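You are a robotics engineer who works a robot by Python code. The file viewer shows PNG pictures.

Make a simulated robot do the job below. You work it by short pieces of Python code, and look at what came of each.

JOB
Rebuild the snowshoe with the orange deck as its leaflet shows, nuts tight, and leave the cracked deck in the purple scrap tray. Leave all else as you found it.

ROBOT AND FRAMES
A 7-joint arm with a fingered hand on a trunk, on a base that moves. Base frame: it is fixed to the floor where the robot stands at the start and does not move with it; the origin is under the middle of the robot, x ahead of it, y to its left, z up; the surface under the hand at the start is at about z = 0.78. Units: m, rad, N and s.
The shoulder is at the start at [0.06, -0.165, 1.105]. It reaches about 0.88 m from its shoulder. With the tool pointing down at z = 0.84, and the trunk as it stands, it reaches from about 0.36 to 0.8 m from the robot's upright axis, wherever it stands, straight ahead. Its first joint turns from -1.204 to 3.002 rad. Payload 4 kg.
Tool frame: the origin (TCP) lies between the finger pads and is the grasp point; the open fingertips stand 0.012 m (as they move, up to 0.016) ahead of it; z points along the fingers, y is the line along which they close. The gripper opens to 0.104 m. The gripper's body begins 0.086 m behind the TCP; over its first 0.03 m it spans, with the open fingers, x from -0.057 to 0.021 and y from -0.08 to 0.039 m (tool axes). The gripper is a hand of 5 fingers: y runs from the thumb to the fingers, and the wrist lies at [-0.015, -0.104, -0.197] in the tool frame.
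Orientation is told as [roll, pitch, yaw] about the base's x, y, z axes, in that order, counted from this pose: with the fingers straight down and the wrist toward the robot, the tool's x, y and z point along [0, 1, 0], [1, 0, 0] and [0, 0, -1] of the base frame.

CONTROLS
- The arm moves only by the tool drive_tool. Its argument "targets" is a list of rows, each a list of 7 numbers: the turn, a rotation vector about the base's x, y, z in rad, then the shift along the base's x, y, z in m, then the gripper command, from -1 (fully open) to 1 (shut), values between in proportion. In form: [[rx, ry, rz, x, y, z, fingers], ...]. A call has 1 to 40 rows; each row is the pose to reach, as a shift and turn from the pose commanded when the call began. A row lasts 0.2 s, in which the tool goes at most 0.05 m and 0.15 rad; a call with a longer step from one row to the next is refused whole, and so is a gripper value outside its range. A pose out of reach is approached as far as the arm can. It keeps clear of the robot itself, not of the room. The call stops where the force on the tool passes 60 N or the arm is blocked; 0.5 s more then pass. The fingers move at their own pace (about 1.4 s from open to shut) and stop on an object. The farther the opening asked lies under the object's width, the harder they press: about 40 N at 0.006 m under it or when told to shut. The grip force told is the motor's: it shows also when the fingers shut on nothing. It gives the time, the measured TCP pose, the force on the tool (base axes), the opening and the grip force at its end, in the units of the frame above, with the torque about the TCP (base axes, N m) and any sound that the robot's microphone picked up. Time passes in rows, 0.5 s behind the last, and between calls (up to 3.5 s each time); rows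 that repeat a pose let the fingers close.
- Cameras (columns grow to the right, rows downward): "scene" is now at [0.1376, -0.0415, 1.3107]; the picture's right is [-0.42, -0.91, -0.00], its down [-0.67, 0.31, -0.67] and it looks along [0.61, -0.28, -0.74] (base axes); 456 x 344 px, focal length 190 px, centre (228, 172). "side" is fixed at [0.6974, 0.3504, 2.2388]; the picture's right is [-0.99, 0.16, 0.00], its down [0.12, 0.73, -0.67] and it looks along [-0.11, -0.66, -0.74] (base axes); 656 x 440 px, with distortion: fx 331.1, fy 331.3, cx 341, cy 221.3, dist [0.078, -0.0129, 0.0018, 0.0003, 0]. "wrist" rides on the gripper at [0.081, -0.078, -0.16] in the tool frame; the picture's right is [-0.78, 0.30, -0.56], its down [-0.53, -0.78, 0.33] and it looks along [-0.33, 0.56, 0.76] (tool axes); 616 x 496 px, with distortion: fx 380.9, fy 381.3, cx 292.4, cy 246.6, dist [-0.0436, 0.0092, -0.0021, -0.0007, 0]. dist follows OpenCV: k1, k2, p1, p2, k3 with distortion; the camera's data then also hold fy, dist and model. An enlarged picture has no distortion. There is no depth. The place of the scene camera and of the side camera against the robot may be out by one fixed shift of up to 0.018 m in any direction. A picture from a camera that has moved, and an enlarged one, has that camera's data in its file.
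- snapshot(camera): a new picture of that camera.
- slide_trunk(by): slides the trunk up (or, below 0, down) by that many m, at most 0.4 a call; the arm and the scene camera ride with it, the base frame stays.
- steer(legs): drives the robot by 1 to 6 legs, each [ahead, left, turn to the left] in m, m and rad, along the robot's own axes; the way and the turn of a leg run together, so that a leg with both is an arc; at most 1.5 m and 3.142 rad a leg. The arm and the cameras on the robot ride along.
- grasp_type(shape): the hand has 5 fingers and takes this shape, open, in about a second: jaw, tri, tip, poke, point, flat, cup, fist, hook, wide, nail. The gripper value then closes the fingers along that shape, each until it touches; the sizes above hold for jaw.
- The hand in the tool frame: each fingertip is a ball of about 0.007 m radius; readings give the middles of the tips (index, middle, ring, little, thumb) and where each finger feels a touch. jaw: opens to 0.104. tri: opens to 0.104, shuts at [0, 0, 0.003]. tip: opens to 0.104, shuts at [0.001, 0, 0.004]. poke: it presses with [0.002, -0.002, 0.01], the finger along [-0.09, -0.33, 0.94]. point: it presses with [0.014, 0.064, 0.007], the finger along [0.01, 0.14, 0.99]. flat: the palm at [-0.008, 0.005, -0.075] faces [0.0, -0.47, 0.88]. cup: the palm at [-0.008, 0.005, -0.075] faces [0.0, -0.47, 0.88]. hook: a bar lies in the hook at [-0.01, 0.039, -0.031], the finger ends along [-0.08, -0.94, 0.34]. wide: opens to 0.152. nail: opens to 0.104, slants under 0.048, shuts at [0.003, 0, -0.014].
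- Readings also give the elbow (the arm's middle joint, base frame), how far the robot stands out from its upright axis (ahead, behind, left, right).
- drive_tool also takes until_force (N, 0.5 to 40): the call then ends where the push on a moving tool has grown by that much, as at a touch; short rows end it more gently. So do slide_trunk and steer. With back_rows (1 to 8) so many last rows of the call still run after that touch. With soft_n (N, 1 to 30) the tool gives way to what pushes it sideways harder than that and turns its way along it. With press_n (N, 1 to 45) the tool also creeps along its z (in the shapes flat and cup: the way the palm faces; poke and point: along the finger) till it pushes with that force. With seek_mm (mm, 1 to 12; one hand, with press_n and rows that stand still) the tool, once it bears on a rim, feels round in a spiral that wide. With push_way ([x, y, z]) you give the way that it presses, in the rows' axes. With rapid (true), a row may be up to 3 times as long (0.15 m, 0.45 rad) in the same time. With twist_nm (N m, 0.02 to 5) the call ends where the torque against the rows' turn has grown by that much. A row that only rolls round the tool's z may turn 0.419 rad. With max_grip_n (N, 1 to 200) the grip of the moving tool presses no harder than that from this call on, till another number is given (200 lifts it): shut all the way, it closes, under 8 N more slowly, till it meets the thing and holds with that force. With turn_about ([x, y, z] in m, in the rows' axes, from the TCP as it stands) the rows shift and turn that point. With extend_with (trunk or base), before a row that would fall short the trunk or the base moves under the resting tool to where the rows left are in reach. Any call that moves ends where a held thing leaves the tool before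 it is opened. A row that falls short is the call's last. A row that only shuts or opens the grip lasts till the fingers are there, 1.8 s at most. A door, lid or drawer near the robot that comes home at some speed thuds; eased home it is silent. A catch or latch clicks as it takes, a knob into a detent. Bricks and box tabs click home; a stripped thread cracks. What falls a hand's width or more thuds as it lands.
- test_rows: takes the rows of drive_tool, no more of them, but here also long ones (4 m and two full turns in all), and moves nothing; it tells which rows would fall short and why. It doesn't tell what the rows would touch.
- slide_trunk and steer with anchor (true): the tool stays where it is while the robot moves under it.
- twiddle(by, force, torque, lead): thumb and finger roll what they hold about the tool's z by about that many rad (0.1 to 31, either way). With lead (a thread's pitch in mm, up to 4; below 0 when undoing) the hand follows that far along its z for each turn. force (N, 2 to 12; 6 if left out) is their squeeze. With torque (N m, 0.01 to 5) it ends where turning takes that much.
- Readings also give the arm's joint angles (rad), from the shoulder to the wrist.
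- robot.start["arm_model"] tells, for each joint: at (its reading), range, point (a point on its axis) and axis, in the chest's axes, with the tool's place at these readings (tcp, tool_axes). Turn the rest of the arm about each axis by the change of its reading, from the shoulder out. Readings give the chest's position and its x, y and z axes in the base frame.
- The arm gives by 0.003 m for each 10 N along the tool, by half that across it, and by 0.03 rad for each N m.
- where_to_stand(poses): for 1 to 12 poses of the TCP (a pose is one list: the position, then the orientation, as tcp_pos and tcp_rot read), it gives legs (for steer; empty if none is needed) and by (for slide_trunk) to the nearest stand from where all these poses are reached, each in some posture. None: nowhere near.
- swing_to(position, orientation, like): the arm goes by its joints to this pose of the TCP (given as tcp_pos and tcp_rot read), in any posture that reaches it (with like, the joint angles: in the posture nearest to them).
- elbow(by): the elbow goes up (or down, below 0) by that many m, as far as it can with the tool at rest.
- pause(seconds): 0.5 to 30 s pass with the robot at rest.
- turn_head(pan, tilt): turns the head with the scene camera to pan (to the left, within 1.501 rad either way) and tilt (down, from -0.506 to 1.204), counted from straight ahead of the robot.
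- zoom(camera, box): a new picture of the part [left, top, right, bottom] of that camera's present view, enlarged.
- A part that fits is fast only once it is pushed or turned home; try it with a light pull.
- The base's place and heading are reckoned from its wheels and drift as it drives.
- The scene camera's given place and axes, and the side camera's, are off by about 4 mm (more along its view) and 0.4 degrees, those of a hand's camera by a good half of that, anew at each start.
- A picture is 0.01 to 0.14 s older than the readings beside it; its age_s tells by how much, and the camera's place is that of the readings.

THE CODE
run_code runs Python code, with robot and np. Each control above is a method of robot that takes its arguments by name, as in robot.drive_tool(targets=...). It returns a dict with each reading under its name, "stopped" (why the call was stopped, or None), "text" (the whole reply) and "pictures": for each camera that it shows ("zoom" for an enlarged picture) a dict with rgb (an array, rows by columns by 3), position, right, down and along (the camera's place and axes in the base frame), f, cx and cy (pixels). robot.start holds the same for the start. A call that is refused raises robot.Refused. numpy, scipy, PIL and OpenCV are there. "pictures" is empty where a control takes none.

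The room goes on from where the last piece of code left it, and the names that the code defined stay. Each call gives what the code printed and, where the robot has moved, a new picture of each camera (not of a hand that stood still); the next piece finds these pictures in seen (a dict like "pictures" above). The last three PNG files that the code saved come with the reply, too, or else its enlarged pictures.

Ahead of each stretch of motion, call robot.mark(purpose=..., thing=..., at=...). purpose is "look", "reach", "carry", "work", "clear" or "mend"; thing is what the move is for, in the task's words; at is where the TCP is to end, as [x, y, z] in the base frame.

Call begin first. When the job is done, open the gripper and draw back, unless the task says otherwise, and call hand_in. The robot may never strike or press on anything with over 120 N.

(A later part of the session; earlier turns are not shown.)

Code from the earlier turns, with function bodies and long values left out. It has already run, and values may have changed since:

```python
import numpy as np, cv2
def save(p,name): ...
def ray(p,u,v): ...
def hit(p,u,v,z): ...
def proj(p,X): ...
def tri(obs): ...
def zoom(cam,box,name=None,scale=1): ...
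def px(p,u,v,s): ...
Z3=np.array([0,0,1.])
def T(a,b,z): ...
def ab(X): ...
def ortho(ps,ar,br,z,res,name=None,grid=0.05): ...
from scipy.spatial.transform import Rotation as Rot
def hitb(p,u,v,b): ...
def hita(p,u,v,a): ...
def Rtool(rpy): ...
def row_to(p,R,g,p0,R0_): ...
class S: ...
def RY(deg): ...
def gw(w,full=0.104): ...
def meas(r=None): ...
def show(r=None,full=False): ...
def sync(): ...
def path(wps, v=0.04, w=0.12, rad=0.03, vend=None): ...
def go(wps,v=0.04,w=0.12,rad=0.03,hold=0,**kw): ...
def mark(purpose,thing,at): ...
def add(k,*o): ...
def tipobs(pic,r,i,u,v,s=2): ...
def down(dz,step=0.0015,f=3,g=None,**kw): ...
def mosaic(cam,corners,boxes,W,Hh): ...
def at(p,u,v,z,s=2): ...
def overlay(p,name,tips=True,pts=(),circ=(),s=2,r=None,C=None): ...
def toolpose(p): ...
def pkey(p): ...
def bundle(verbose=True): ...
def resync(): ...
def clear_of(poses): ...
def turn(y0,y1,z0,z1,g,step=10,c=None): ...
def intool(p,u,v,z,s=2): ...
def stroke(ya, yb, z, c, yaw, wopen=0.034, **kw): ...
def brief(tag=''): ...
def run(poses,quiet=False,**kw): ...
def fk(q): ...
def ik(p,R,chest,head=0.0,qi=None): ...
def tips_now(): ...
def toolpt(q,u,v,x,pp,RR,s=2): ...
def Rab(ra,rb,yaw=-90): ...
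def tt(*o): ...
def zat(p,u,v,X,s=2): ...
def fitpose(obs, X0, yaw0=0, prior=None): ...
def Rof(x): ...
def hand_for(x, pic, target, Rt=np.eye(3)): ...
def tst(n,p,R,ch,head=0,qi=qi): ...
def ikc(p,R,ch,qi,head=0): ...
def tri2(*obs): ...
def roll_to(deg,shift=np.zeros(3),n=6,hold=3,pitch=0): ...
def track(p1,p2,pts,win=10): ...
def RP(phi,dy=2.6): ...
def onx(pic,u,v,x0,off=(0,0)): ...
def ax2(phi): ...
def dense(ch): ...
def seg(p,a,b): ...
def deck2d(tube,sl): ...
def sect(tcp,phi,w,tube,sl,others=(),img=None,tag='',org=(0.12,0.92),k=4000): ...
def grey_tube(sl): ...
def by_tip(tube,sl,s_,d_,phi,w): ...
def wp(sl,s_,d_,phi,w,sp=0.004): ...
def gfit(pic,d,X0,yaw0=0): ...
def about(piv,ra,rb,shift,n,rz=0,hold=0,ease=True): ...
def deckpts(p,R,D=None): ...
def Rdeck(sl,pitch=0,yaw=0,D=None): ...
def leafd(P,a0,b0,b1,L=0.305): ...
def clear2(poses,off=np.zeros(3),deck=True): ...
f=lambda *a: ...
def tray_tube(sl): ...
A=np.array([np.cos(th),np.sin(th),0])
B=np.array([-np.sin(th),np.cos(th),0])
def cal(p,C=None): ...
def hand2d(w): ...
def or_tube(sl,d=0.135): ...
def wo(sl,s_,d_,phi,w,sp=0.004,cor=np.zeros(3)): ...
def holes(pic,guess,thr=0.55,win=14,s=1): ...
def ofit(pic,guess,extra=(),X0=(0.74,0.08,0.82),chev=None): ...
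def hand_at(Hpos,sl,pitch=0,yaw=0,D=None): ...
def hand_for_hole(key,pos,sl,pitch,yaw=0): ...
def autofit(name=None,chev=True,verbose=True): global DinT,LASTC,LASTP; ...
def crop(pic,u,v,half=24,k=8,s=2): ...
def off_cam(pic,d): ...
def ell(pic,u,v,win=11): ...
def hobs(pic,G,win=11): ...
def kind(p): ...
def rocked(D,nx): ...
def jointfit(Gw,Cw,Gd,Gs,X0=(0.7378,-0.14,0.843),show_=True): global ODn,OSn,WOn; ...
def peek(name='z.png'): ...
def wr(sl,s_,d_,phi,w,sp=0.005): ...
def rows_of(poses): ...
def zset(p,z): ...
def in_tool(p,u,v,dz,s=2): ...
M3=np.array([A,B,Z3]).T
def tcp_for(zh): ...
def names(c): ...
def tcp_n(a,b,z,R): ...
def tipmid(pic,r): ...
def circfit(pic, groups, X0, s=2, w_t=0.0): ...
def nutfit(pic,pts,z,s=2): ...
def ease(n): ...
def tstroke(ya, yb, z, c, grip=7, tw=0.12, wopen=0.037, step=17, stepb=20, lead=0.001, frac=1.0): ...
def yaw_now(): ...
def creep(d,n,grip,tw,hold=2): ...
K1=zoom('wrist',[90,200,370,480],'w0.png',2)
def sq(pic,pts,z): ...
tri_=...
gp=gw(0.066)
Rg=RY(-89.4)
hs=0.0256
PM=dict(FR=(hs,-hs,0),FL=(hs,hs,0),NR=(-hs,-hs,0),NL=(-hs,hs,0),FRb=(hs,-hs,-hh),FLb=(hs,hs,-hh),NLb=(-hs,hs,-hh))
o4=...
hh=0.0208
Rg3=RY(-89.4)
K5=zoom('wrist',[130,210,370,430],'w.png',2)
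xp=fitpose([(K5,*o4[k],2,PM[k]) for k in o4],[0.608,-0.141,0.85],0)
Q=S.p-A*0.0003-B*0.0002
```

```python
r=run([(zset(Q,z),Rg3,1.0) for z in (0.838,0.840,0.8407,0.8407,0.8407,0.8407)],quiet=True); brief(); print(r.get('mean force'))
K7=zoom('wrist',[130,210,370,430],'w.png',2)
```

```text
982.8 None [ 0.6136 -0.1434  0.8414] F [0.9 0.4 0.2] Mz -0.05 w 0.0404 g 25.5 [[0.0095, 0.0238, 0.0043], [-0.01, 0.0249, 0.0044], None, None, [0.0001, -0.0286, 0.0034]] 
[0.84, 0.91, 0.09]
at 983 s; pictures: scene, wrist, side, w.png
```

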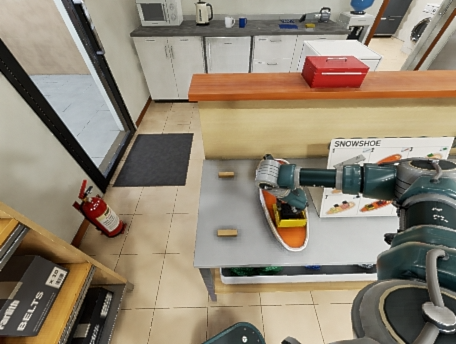

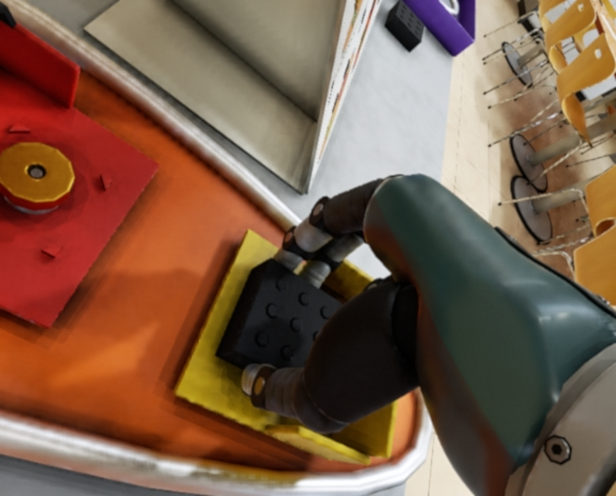

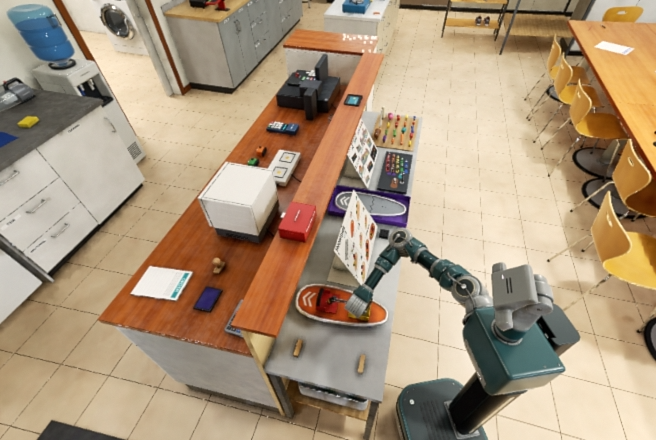

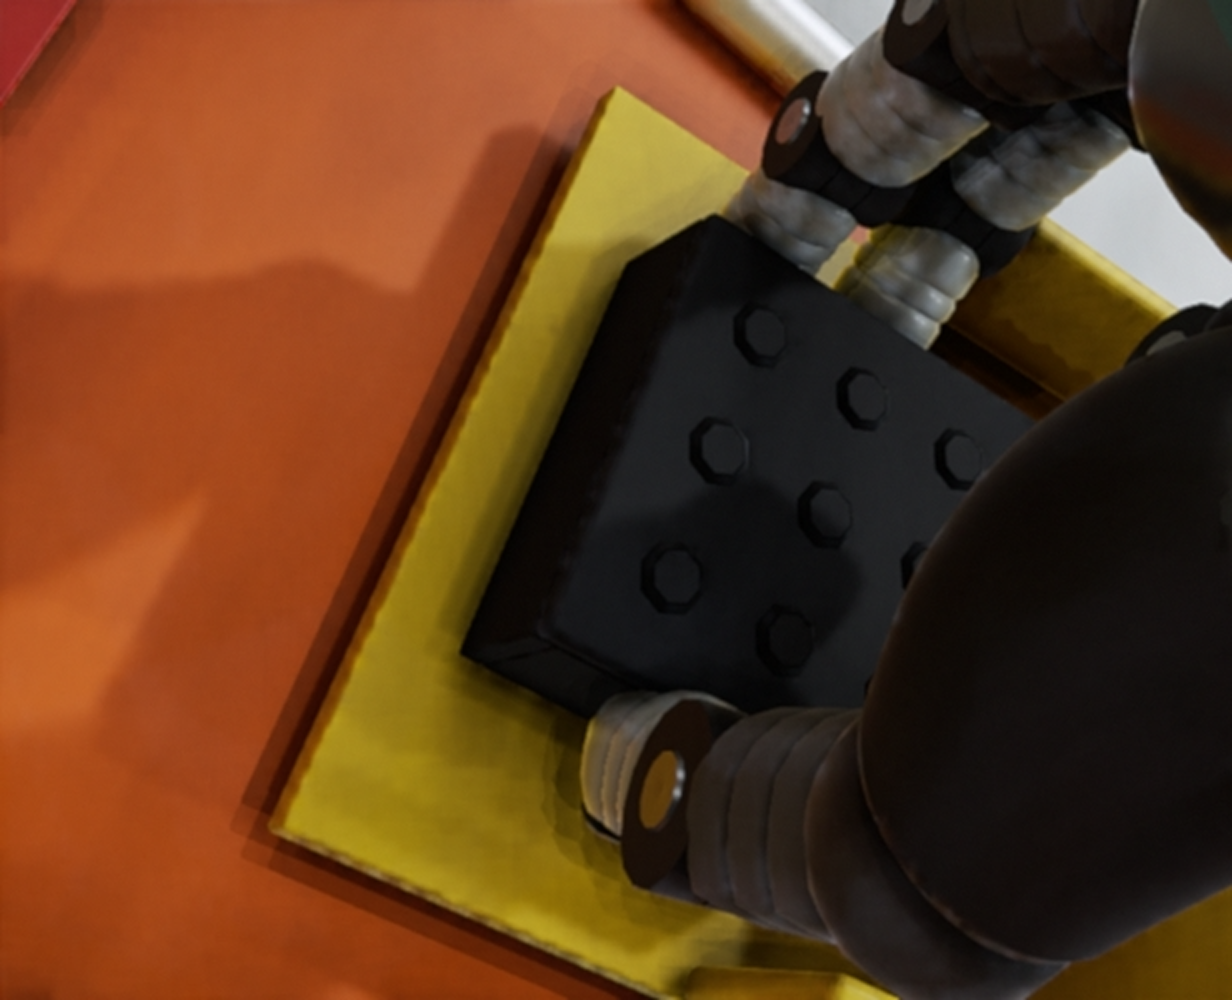

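```python
r=run([(zset(Q,z),Rg3,1.0) for z in (0.8419,0.8419,0.8419,0.8419)],quiet=True); brief(); print(r.get('mean force'))
K8=zoom('wrist',[130,210,370,430],'w.png',2)
```

```text
983.7 None [ 0.6137 -0.1432  0.8416] F [ 0.6  0.1 -2.9] Mz -0.04 w 0.0404 g 25.0 [[0.009, 0.0245, 0.0037], [-0.0086, 0.025, 0.0037], None, None, [-0.0004, -0.0276, 0.0025]] 
[0.28, -0.27, -3.02]
at 984 s; pictures: scene, wrist, side, w.png
```

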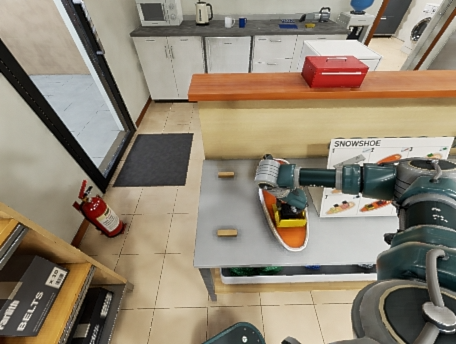

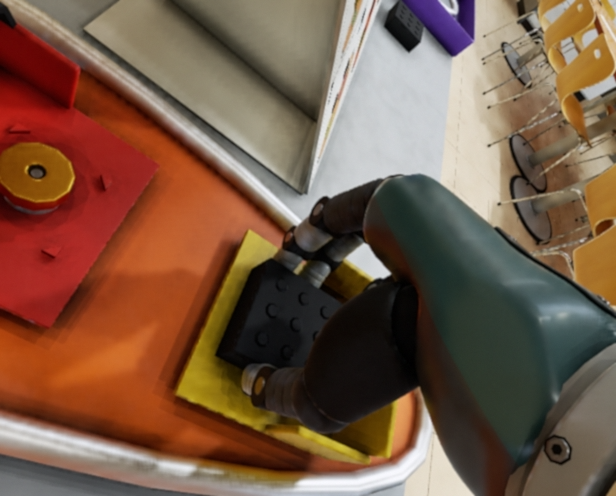

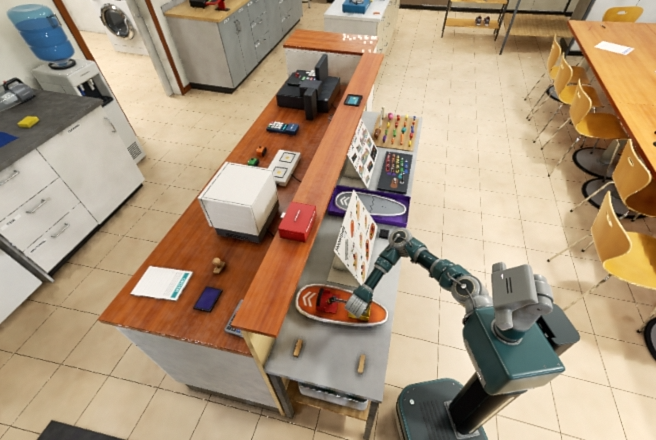

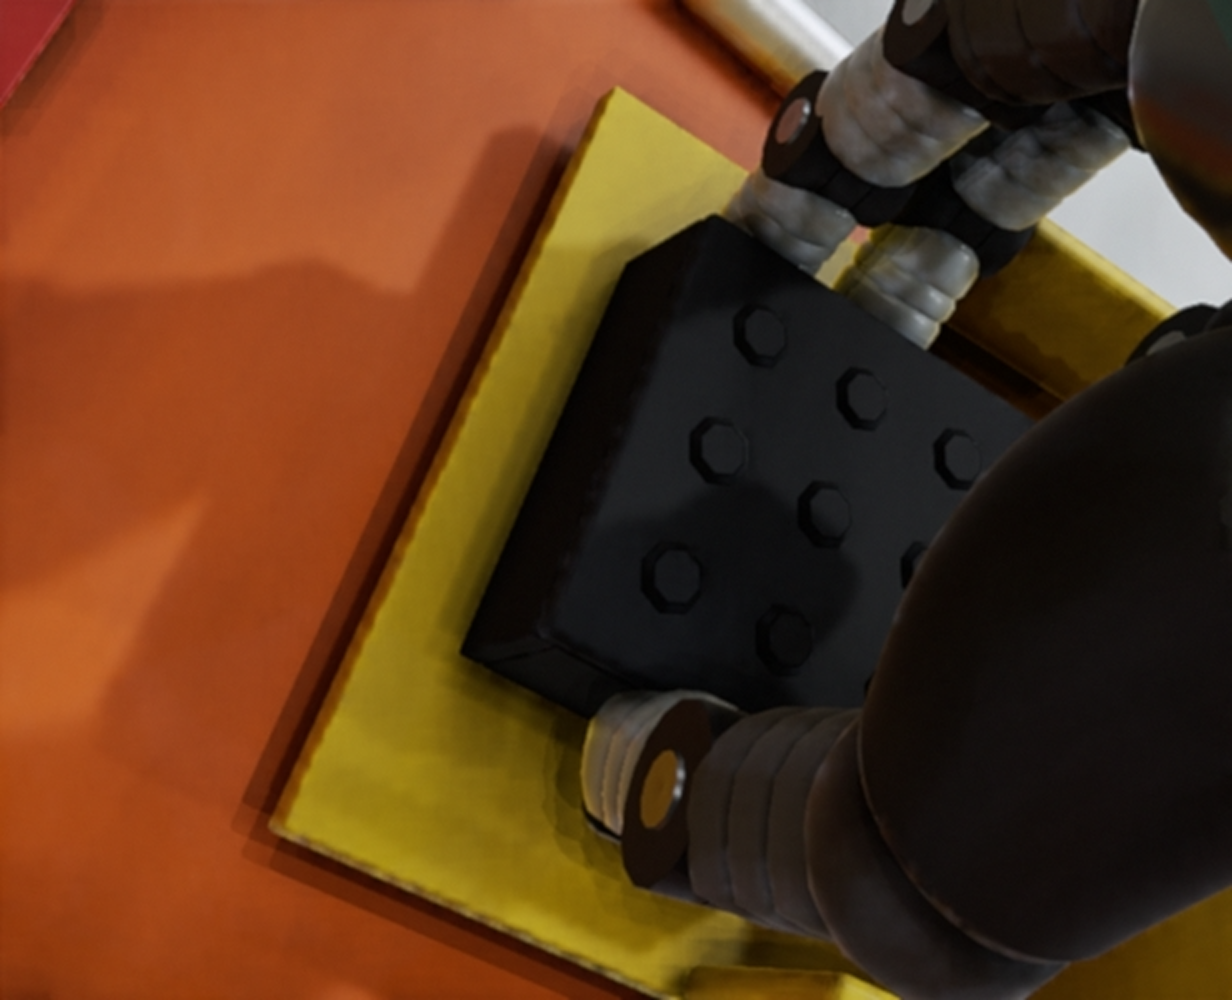

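```python
mark('clear','black pad',zset(Q,0.885)); g62=gw(0.062)
r=run([(zset(Q,0.8407),Rg3,1.0),(zset(Q,0.8407),Rg3,g62)]+[(zset(Q,z),Rg3,g62) for z in (0.847,0.862,0.877,0.885)],quiet=True); brief()
K9=zoom('wrist',[100,200,380,470],'w0.png',2)
P=T(0.5448,-0.6465,0.798)
mark('reach','black pad',P)
r=go([(T(0.53,-0.27,0.89),Rg,gp),(T(0.535,-0.60,0.865),Rg,gp),(zset(P,0.845),Rg,gp,0.03),(zset(P,0.826),Rg,gp,0.015)],quiet=True,hold=1); brief()
K10=zoom('wrist',[160,210,400,440],'w.png',2)
print('strap near edge', [f(K1,560,65,z) for z in (0.85,0.853)], f(K1,272,599,0.85))
```

```text
986.2 None [ 0.6152 -0.1428  0.8848] F [ 0.1 -0.1  0. ] Mz -0.02 w 0.0625 g 0.0 None 
 990.6 None [ 0.5455 -0.6448  0.8263] F [-0.4 -0.2 -0.5] Mz -0.01 w 0.0661 g 0.0 None 
strap near edge [array([ 0.7762, -0.1897,  0.85  ]), array([ 0.7767, -0.1878,  0.853 ])] [ 0.7758 -0.0947  0.85  ]
at 991 s; pictures: scene, wrist, side, w0.png, w.png
```

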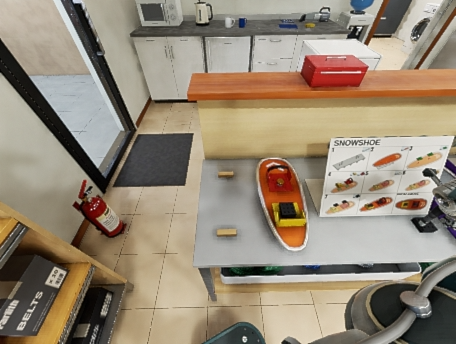

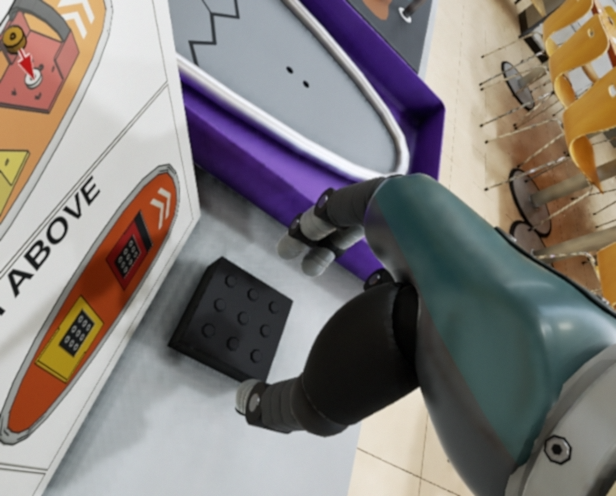

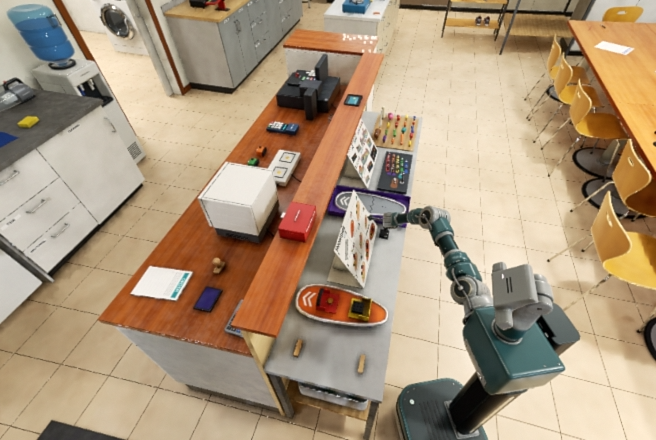

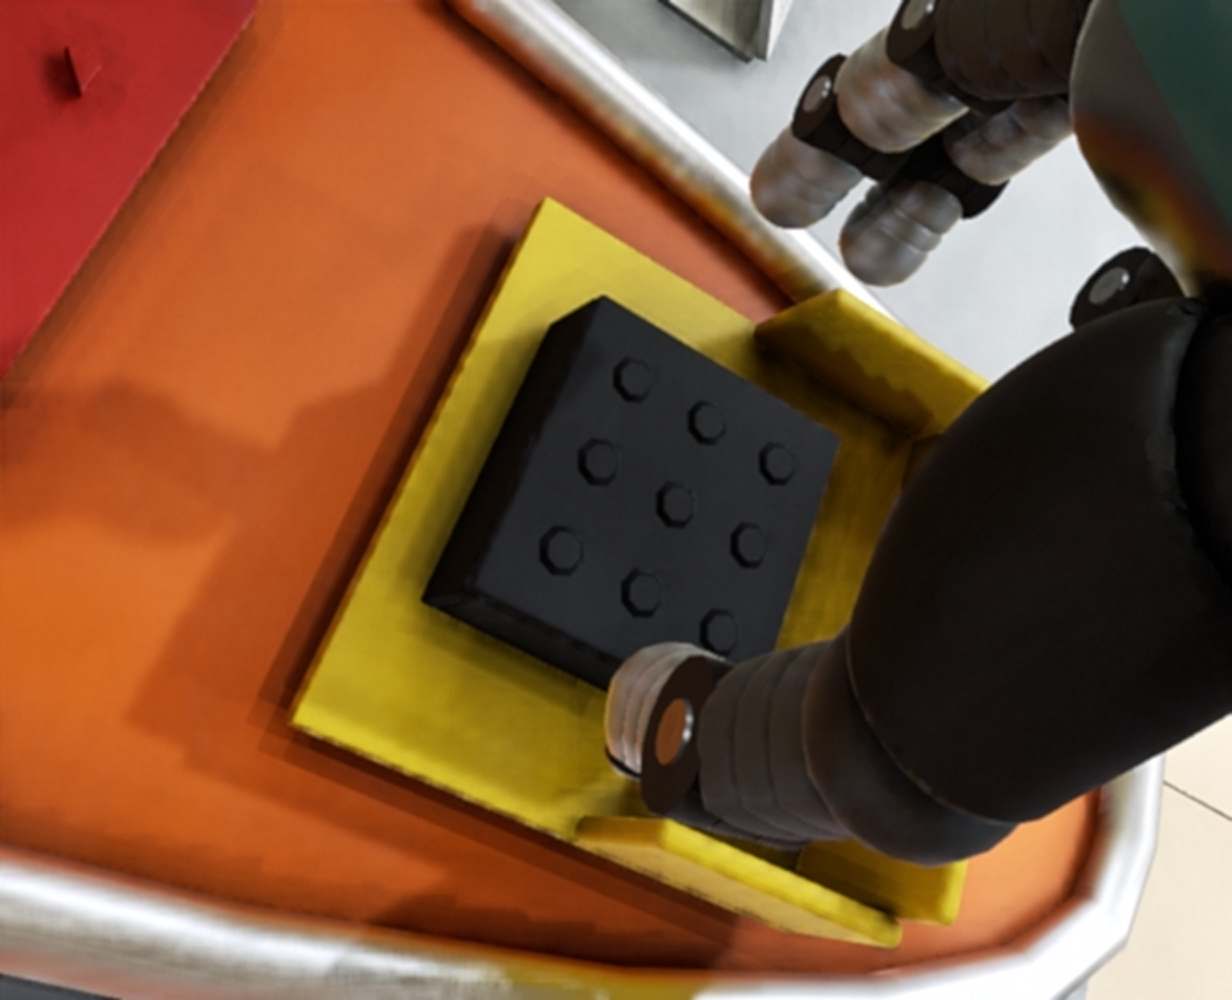

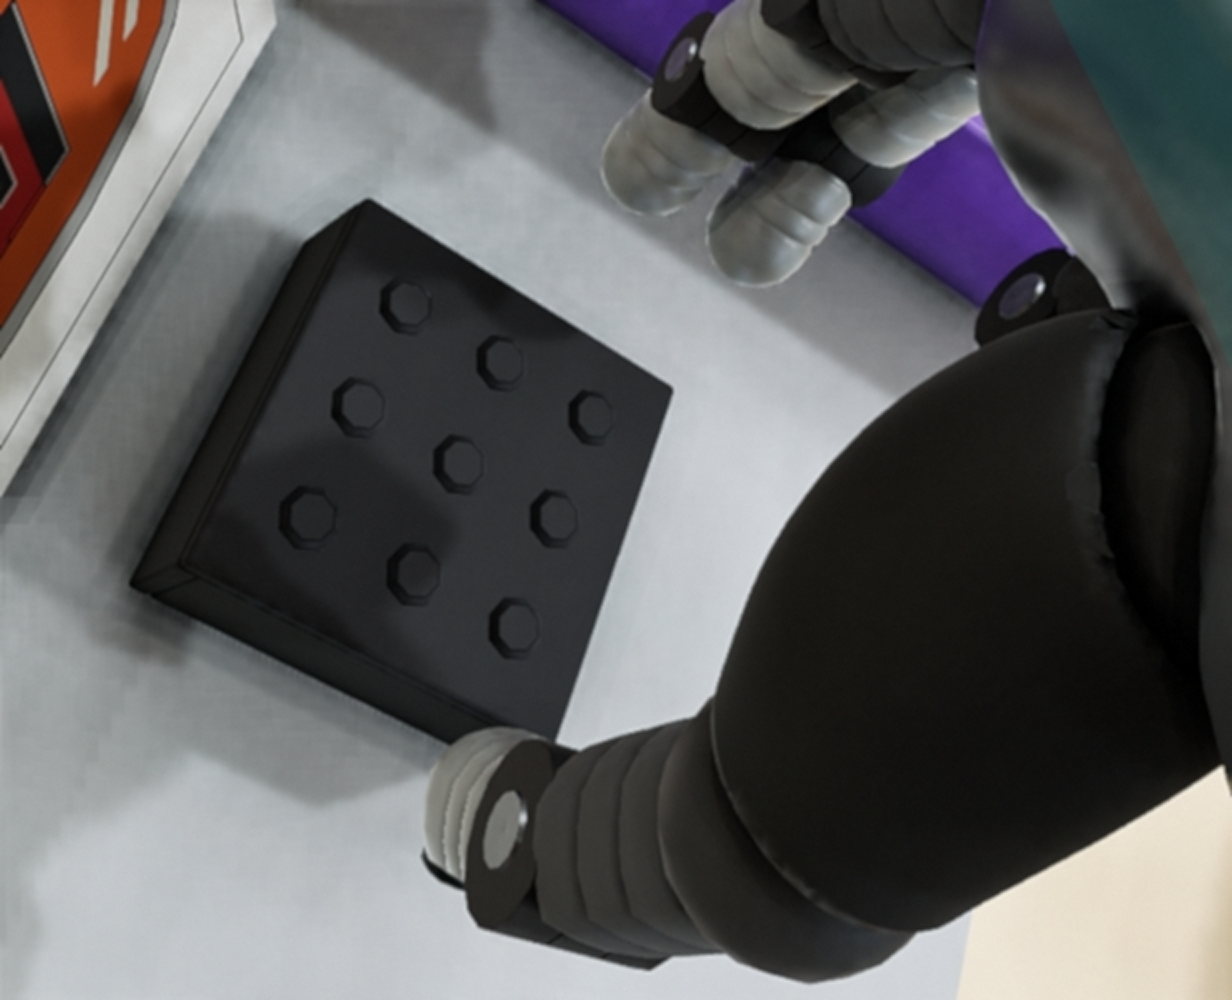

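```python
o10=dict(FR=(370,198),NR=(673,388),FL=(186,563),FRb=(304,243),FLb=(130,583),s_FR=(408,305),s_MR=(503,362),s_NR=(594,416),s_FM=(361,406),s_MM=(461,463),s_NM=(557,518),s_FL=(311,516),s_ML=(416,573),s_NL=(517,627))
x=fitpose([(K10,*o10[k],2,PM[k]) for k in o10],[0.554,-0.645,0.802],0)
rel=x[:3]-ab(toolpose(K10)[0]); print(np.round(rel,4))
P=zset(S.p+A*(rel[0]-0.0098)+B*(rel[1]-0.0017),0.798); print(ab(P))
assert np.linalg.norm((P-S.p)[:2])<0.004
r=go([(zset(P,0.808),Rg,gp,0.012),(P,Rg,gp,0.007)],quiet=True); brief()
r=run([(P,Rg,1.0)],quiet=True,max_grip_n=25); brief()
assert 0.035<r['width']<0.055
Rg2=RY(-89.0); Q=T(0.738-0.0098,-0.1435,0.876)
mark('carry','black pad',zset(Q,0.841))
r=go([(zset(P,0.815),Rg,1.0,0.008),(T(0.535,-0.62,0.865),Rg,1.0,0.025),(T(0.53,-0.30,0.888),Rg2,1.0,0.045),(T(0.61,-0.17,0.895),Rg2,1.0,0.04),(T(0.715,-0.145,0.888),Rg2,1.0,0.03),(Q,Rg2,1.0,0.012)],quiet=True,hold=1); brief()
K11=zoom('wrist',[110,210,370,450],'w.png',2)
```

```text
origin [ 0.5548 -0.6444  0.8015] tilt a,b / yaw [-0.33 -0.1   0.25] rms mm 0.119
[ 0.0109  0.0012 -0.0243]
[ 0.54587886 -0.64695636  0.798     ]
 991.9 None [ 0.5467 -0.6448  0.7986] F [-0.5  0.3 -0.5] Mz -0.03 w 0.0661 g 0.0 None 
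 993.2 None [ 0.5467 -0.6449  0.7986] F [ 0.9  0.1 -0.4] Mz 0.03 w 0.0459 g 25.0 [[0.0083, 0.0251, 0.0042], [-0.0092, 0.0249, 0.0032], None, None, [-0.0002, -0.0267, 0.0024]] 
 999.0 None [ 0.7286 -0.1437  0.876 ] F [-0.3  0.2 -0.4] Mz 0.0 w 0.0404 g 25.4 [[0.0084, 0.0248, 0.0037], [-0.0077, 0.0249, 0.0036], None, None, [-0.0007, -0.0268, 0.0029]]
at 999 s; pictures: scene, wrist, side, w.png
```

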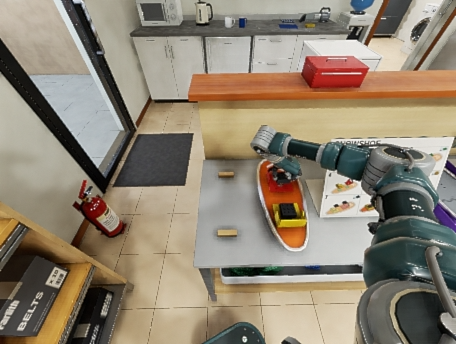

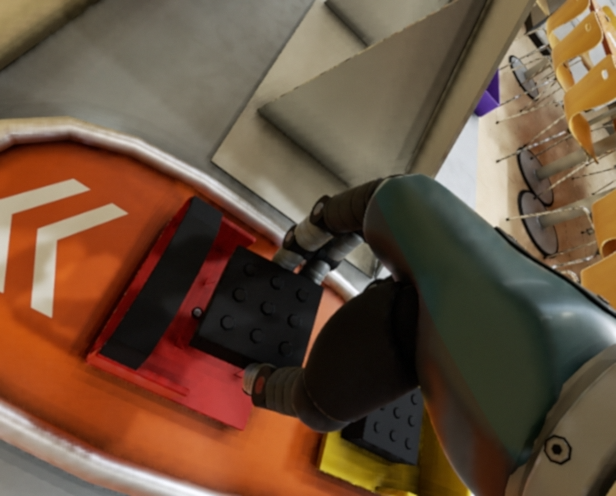

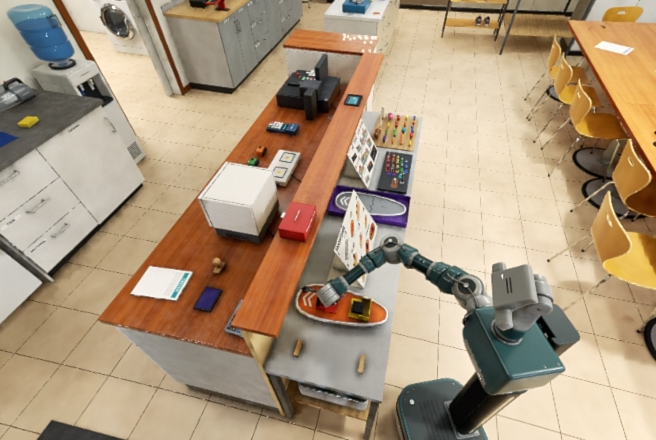

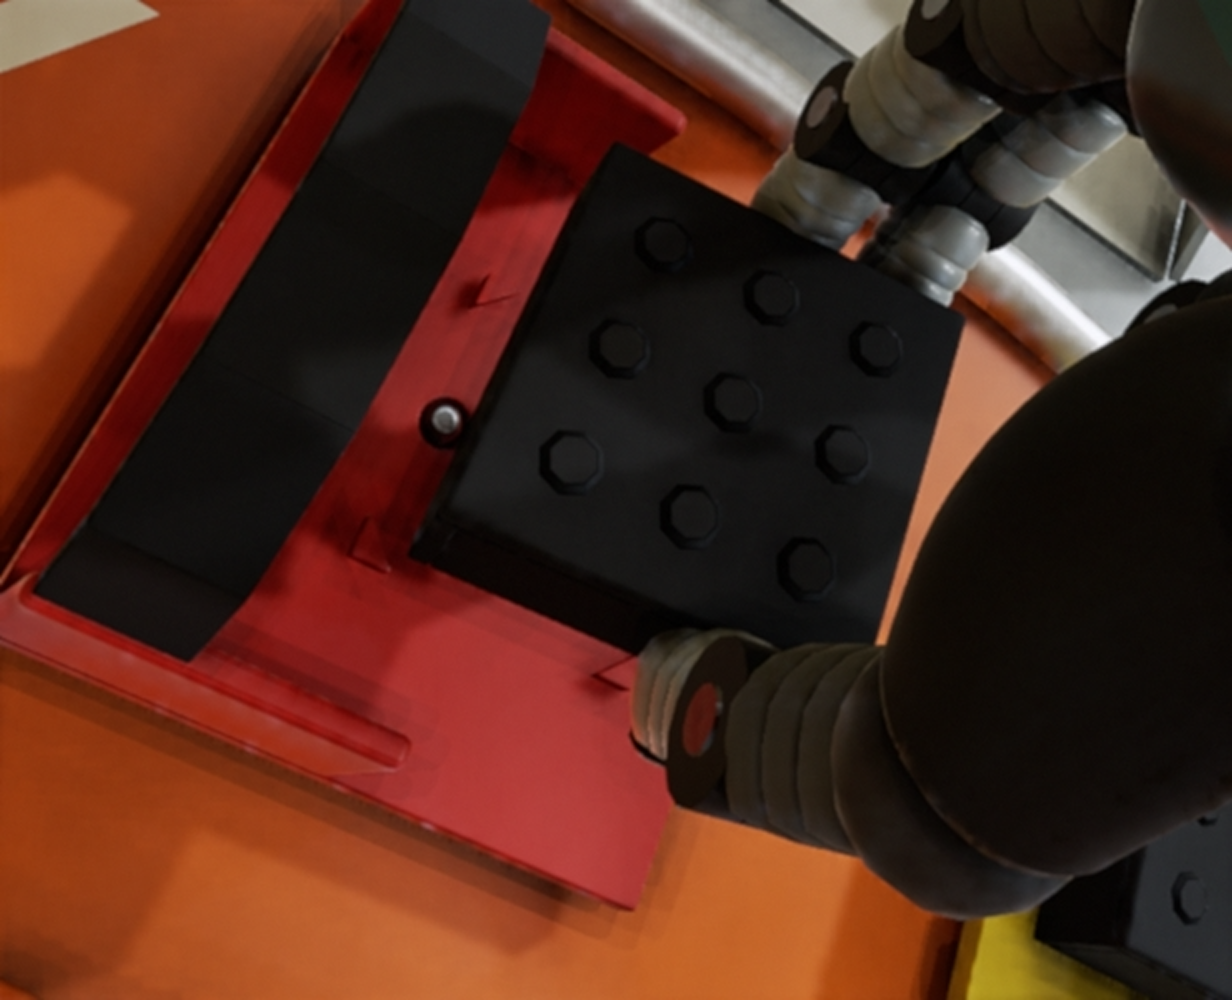

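```python
o11=dict(FR=(616,143),NR=(964,316),FL=(436,513),FLb=(410,555),s_FR=(666,243),s_MR=(774,296),s_NR=(878,347),s_FM=(622,346),s_MM=(735,400),s_NM=(845,453),s_FL=(575,460),s_ML=(693,514),s_NL=(809,567))
xp=fitpose([(K11,*o11[k],2,PM[k]) for k in o11],[0.738,-0.141,0.88],0); print(np.round(xp[:3]-ab(toolpose(K11)[0]),4))
print('cor',np.round(ab(S.p-toolpose(K11)[0]),4),np.round(ab(Rot.from_matrix(toolpose(K11)[1]@S.R.T).as_rotvec())*57.3,2))
# red binding reference points from K1, relative to the posts' centre
cK=np.array([0.7382,-0.1409,0]); 
print('K1: pin',np.round(at(K1,484,397,0.8227)-cK,4),'NL',np.round(at(K1,645,795,0.8237)-cK,4),'post FR',np.round(at(K1,*np.mean(tri_[0],0),0.8267)-cK,4),'post FL',np.round(at(K1,*np.mean(tri_[3],0),0.8267)-cK,4))
print('K11: pin',f(K11,447,418,0.8227),'NL',f(K11,635,907,0.8237),'post FR',f(K11,*np.mean([(491,273),(518,293),(477,306)],0),0.8267),'post FL',f(K11,*np.mean([(368,517),(354,556),(388,571)],0),0.8267))
```

```text
origin [ 0.7393 -0.1403  0.8783] tilt a,b / yaw [ 1.   12.15  0.63] rms mm 0.229
[0.0114 0.0016 0.0021]
cor [ 0.0003 -0.0016 -0.0001] [-0.03  0.34 -0.66]
K1: pin [ 1.770e-02 -8.000e-04  8.227e-01] NL [-0.0363  0.0461  0.8237] post FR [ 0.0208 -0.02    0.8267] post FL [0.0201 0.0207 0.8267]
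K11: pin [ 0.7556 -0.1418  0.8227] NL [ 0.7014 -0.0941  0.8237] post FR [ 0.7587 -0.1608  0.8267] post FL [ 0.7581 -0.1197  0.8267]
at 999 s; pictures: none, as the robot has not moved
```

```python
piv=S.p+M3@(xp[:3]-ab(toolpose(K11)[0]))
ps=about(piv,-0.7,-12.0,-A*0.0014-B*0.0004-Z3*0.012,5,rz=0.15)
pe,Re,_=ps[-1]; dzz=(piv[2]-0.012)-0.8508
ps+=[(pe-Z3*dzz*t,Re,1.0) for t in (0.35,0.7,0.92,1.0,1.0)]
print(clear_of(ps),np.round(ab(ps[-1][0]),4)); print(robot.test_rows(targets=rows_of(ps))['text'].split('\n')[0])
r=run(ps,quiet=True); brief()
K12=zoom('wrist',[110,210,370,450],'w.png',2)
```

```text
{'leaflet': (0.061, 'fing'), 'counter': (0.07, 'cam'), 'panel': (0.09, 'cam')} [ 0.7275 -0.144   0.8463]
every row is in reach
 1001.1 None [ 0.7271 -0.1431  0.8467] F [0.7 0.9 0.7] Mz 0.0 w 0.0404 g 24.8 [[0.0092, 0.0251, 0.004], [-0.0075, 0.0252, 0.0044], None, None, [0.0002, -0.0269, 0.0025]]
at 1001 s; pictures: scene, wrist, side, w.png
```

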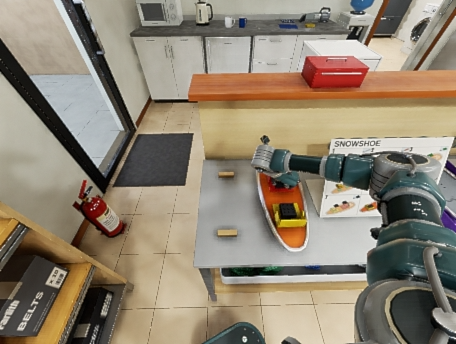

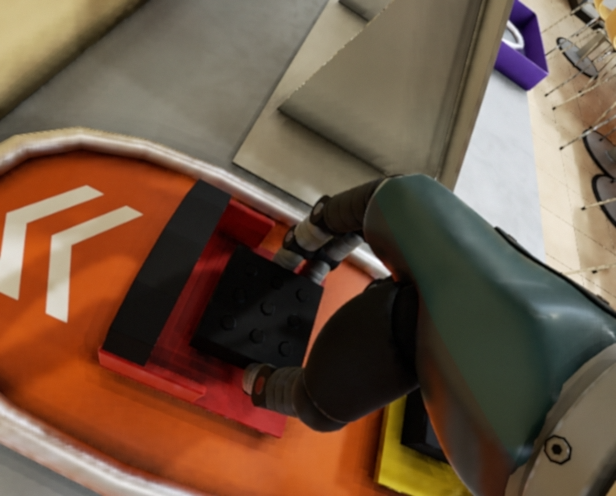

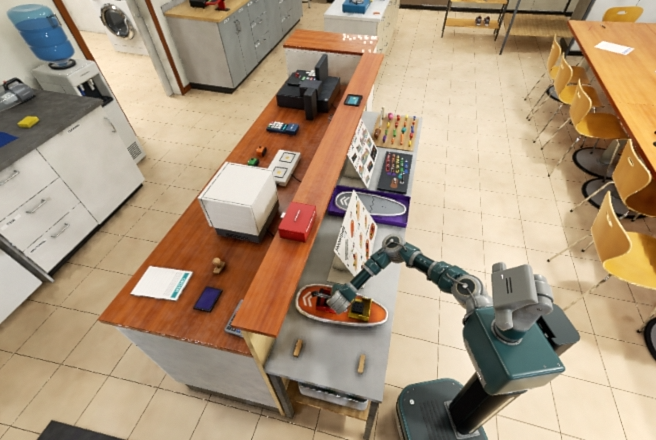

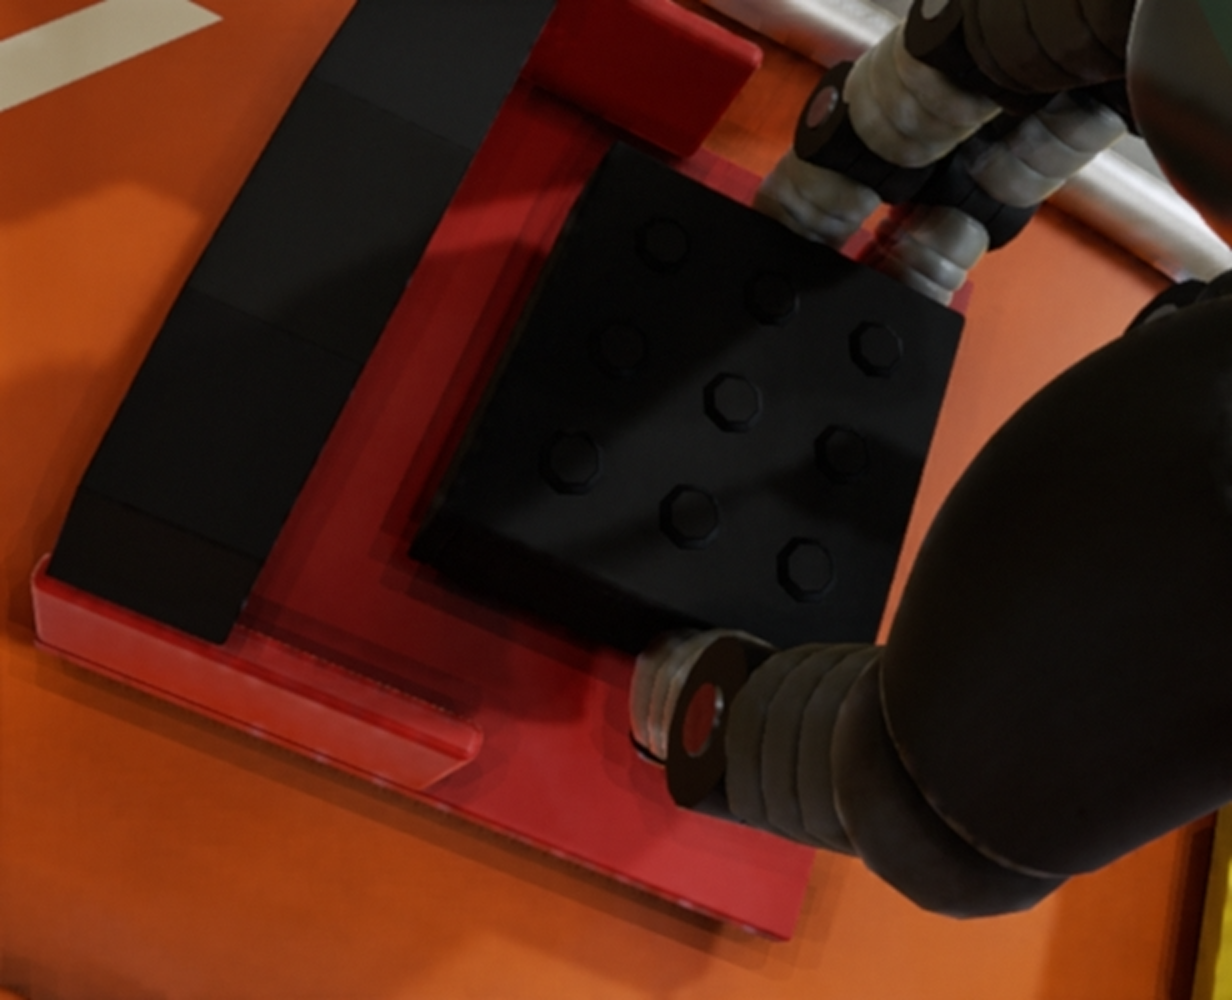

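```python
xp=fitpose([(K12,*o11[k],2,PM[k]) for k in o11],[0.738,-0.141,0.85],0)
print('bottom centre',np.round(xp[:2]-hh*np.array([xp[4],-xp[3]]),4),'cor',np.round(ab(S.p-toolpose(K12)[0]),4))
for z in (0.8237,):
    NL_=at(K12,791,938,z); NR_=at(K12,973,283,z); NLb=at(K12,783,940,0.8197)
    print(np.round([NL_,NR_],4),np.linalg.norm(NL_-NR_),'yaw',-np.degrees(np.arctan2((NL_-NR_)[0],(NL_-NR_)[1])))
    print('centre',np.round((NL_+NR_)[:2]/2+0.0353*np.array([1,0.014]),4))
print('K1 ref', f(K1,645,795,0.8237), f(K1,807,312,0.8237))
print('wall top corner R',f(K12,757,55,0.8497),f(K1,679,148,0.8497),f(K11,684,121,0.8497))
print('wall foot R',f(K12,690,158,0.8237),f(K1,611,203,0.8237))
print('wall L',f(K12,474,757,0.8497),f(K1,447,684,0.8497),f(K11,402,765,0.8497))
```

```text
origin [ 0.7354 -0.1416  0.8504] tilt a,b / yaw [0.41 0.34 0.79] rms mm 0.229
bottom centre [ 0.7352 -0.1415] cor [ 0.0029 -0.0007  0.0004]
[[ 0.6991 -0.0947  0.8237]
 [ 0.7009 -0.19    0.8237]] 0.09533729193183971 yaw 1.0592446947801164
centre [ 0.7353 -0.1418]
K1 ref [ 0.7019 -0.0948  0.8237] [ 0.7038 -0.1891  0.8237]
wall top corner R [ 0.7493 -0.1896  0.8497] [ 0.7507 -0.1889  0.8497] [ 0.7505 -0.1891  0.8497]
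wall foot R [ 0.7489 -0.1864  0.8237] [ 0.7508 -0.1866  0.8237]
wall L [ 0.7469 -0.0944  0.8497] [ 0.749  -0.094   0.8497] [ 0.7489 -0.0937  0.8497]
at 1001 s; pictures: none, as the robot has not moved
```

```python
Q=S.p+A*0.0006+B*0.0002; Rp_=S.R.copy()
mark('work','black pad',zset(Q,0.839))
r=run([(zset(Q,z),Rp_,1.0) for z in np.arange(0.8455,0.8349,-0.001)],quiet=True,until_force=14); brief(); show()
K13=zoom('wrist',[110,210,370,450],'w.png',2)
```

```text
1003.6 None [ 0.7287 -0.1435  0.8404] F [-2.4 -0.7  9.1] Mz -0.02 w 0.0412 g 24.5 [[0.009, 0.0251, 0.0041], [-0.0097, 0.0236, 0.0033], None, None, [-0.0001, -0.0265, 0.0029]] snap
t 1003.6 stop None | abz [ 0.7287 -0.1435  0.8404] rot(a,b,z) [ -0.76 -11.58   0.49] cmd [ 0.7281 -0.1438  0.8355] | F [-2.4 -0.7  9.1] M [-0.07  0.01 -0.02] w 0.0412 grip 24.5
    touch: [[0.009, 0.0251, 0.0041], [-0.0097, 0.0236, 0.0033], -, -, [-0.0001, -0.0265, 0.0029]]
    joints allow a turn about the tool's z of: [3.84, -1.047]
    heard: snap
at 1004 s; pictures: scene, wrist, side, w.png
```

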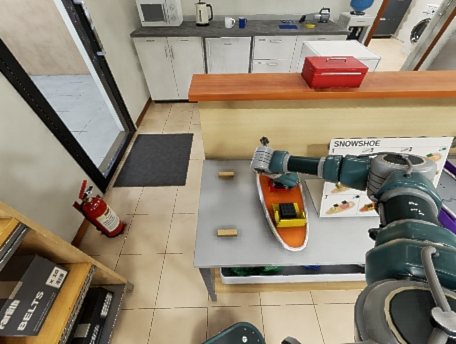

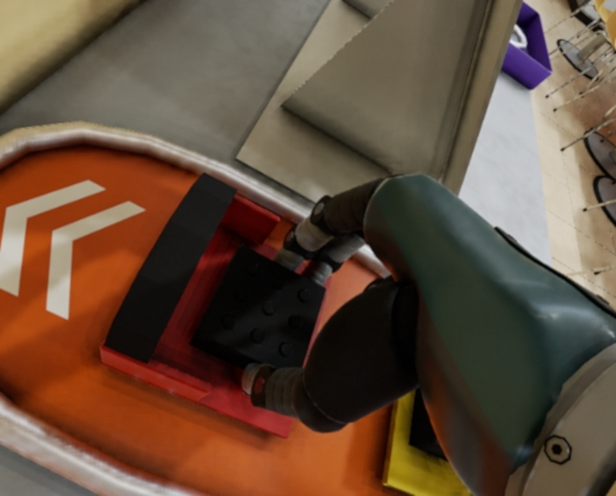

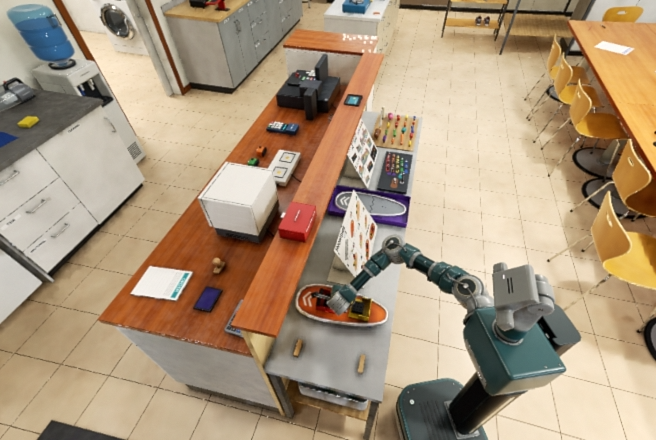

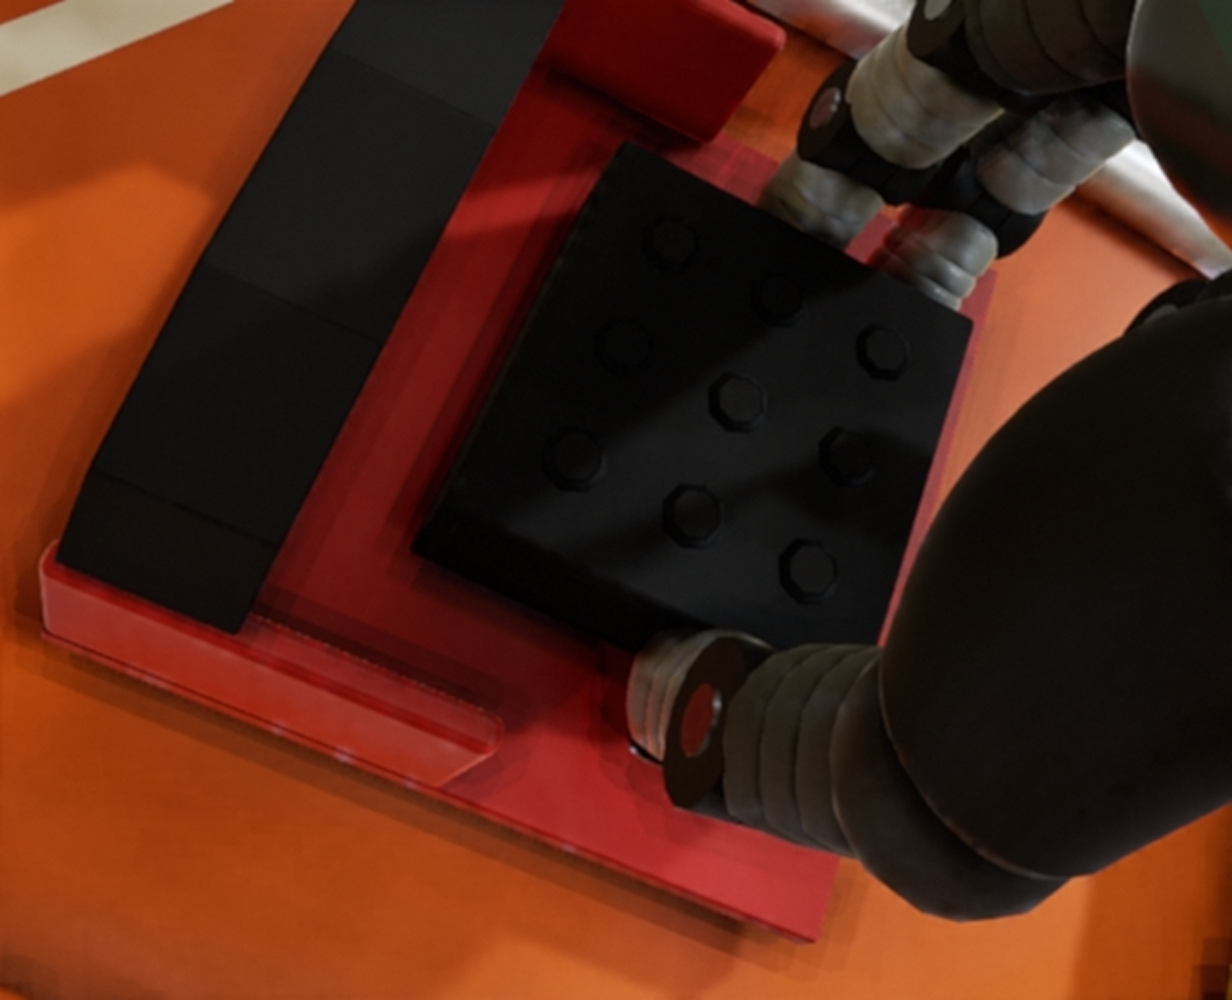

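```python
r=run([(zset(Q-A*0.0004,z),Rp_,1.0) for z in (0.838,0.840,0.8412,0.8412,0.8412,0.8412)],quiet=True); brief(); print(r.get('mean force'))
if r['mean force'][2]>-1.8:
    z2=0.8412+(2.8+r['mean force'][2])/2500
    r=run([(zset(S.p,z2),Rp_,1.0)]*4,quiet=True); brief(); print(z2,r.get('mean force'))
K14=zoom('wrist',[110,210,370,450],'w.png',2)
```

```text
1004.9 None [ 0.7286 -0.1431  0.8401] F [-1.1 -1.7 -3. ] Mz -0.03 w 0.0409 g 24.6 [[0.0088, 0.0244, 0.0043], [-0.0104, 0.0251, 0.0041], None, None, [0.0002, -0.0268, 0.003]] 
[-2.31, -1.09, -1.27]
 1005.8 None [ 0.7289 -0.1428  0.8401] F [-1.8 -0.4 -3.8] Mz -0.02 w 0.0409 g 24.9 [[0.009, 0.0247, 0.0048], [-0.0087, 0.0256, 0.0044], None, None, [0.0005, -0.0265, 0.0034]] 
0.8418119999999999 [-1.34, -0.43, -3.15]
at 1006 s; pictures: scene, wrist, side, w.png
```

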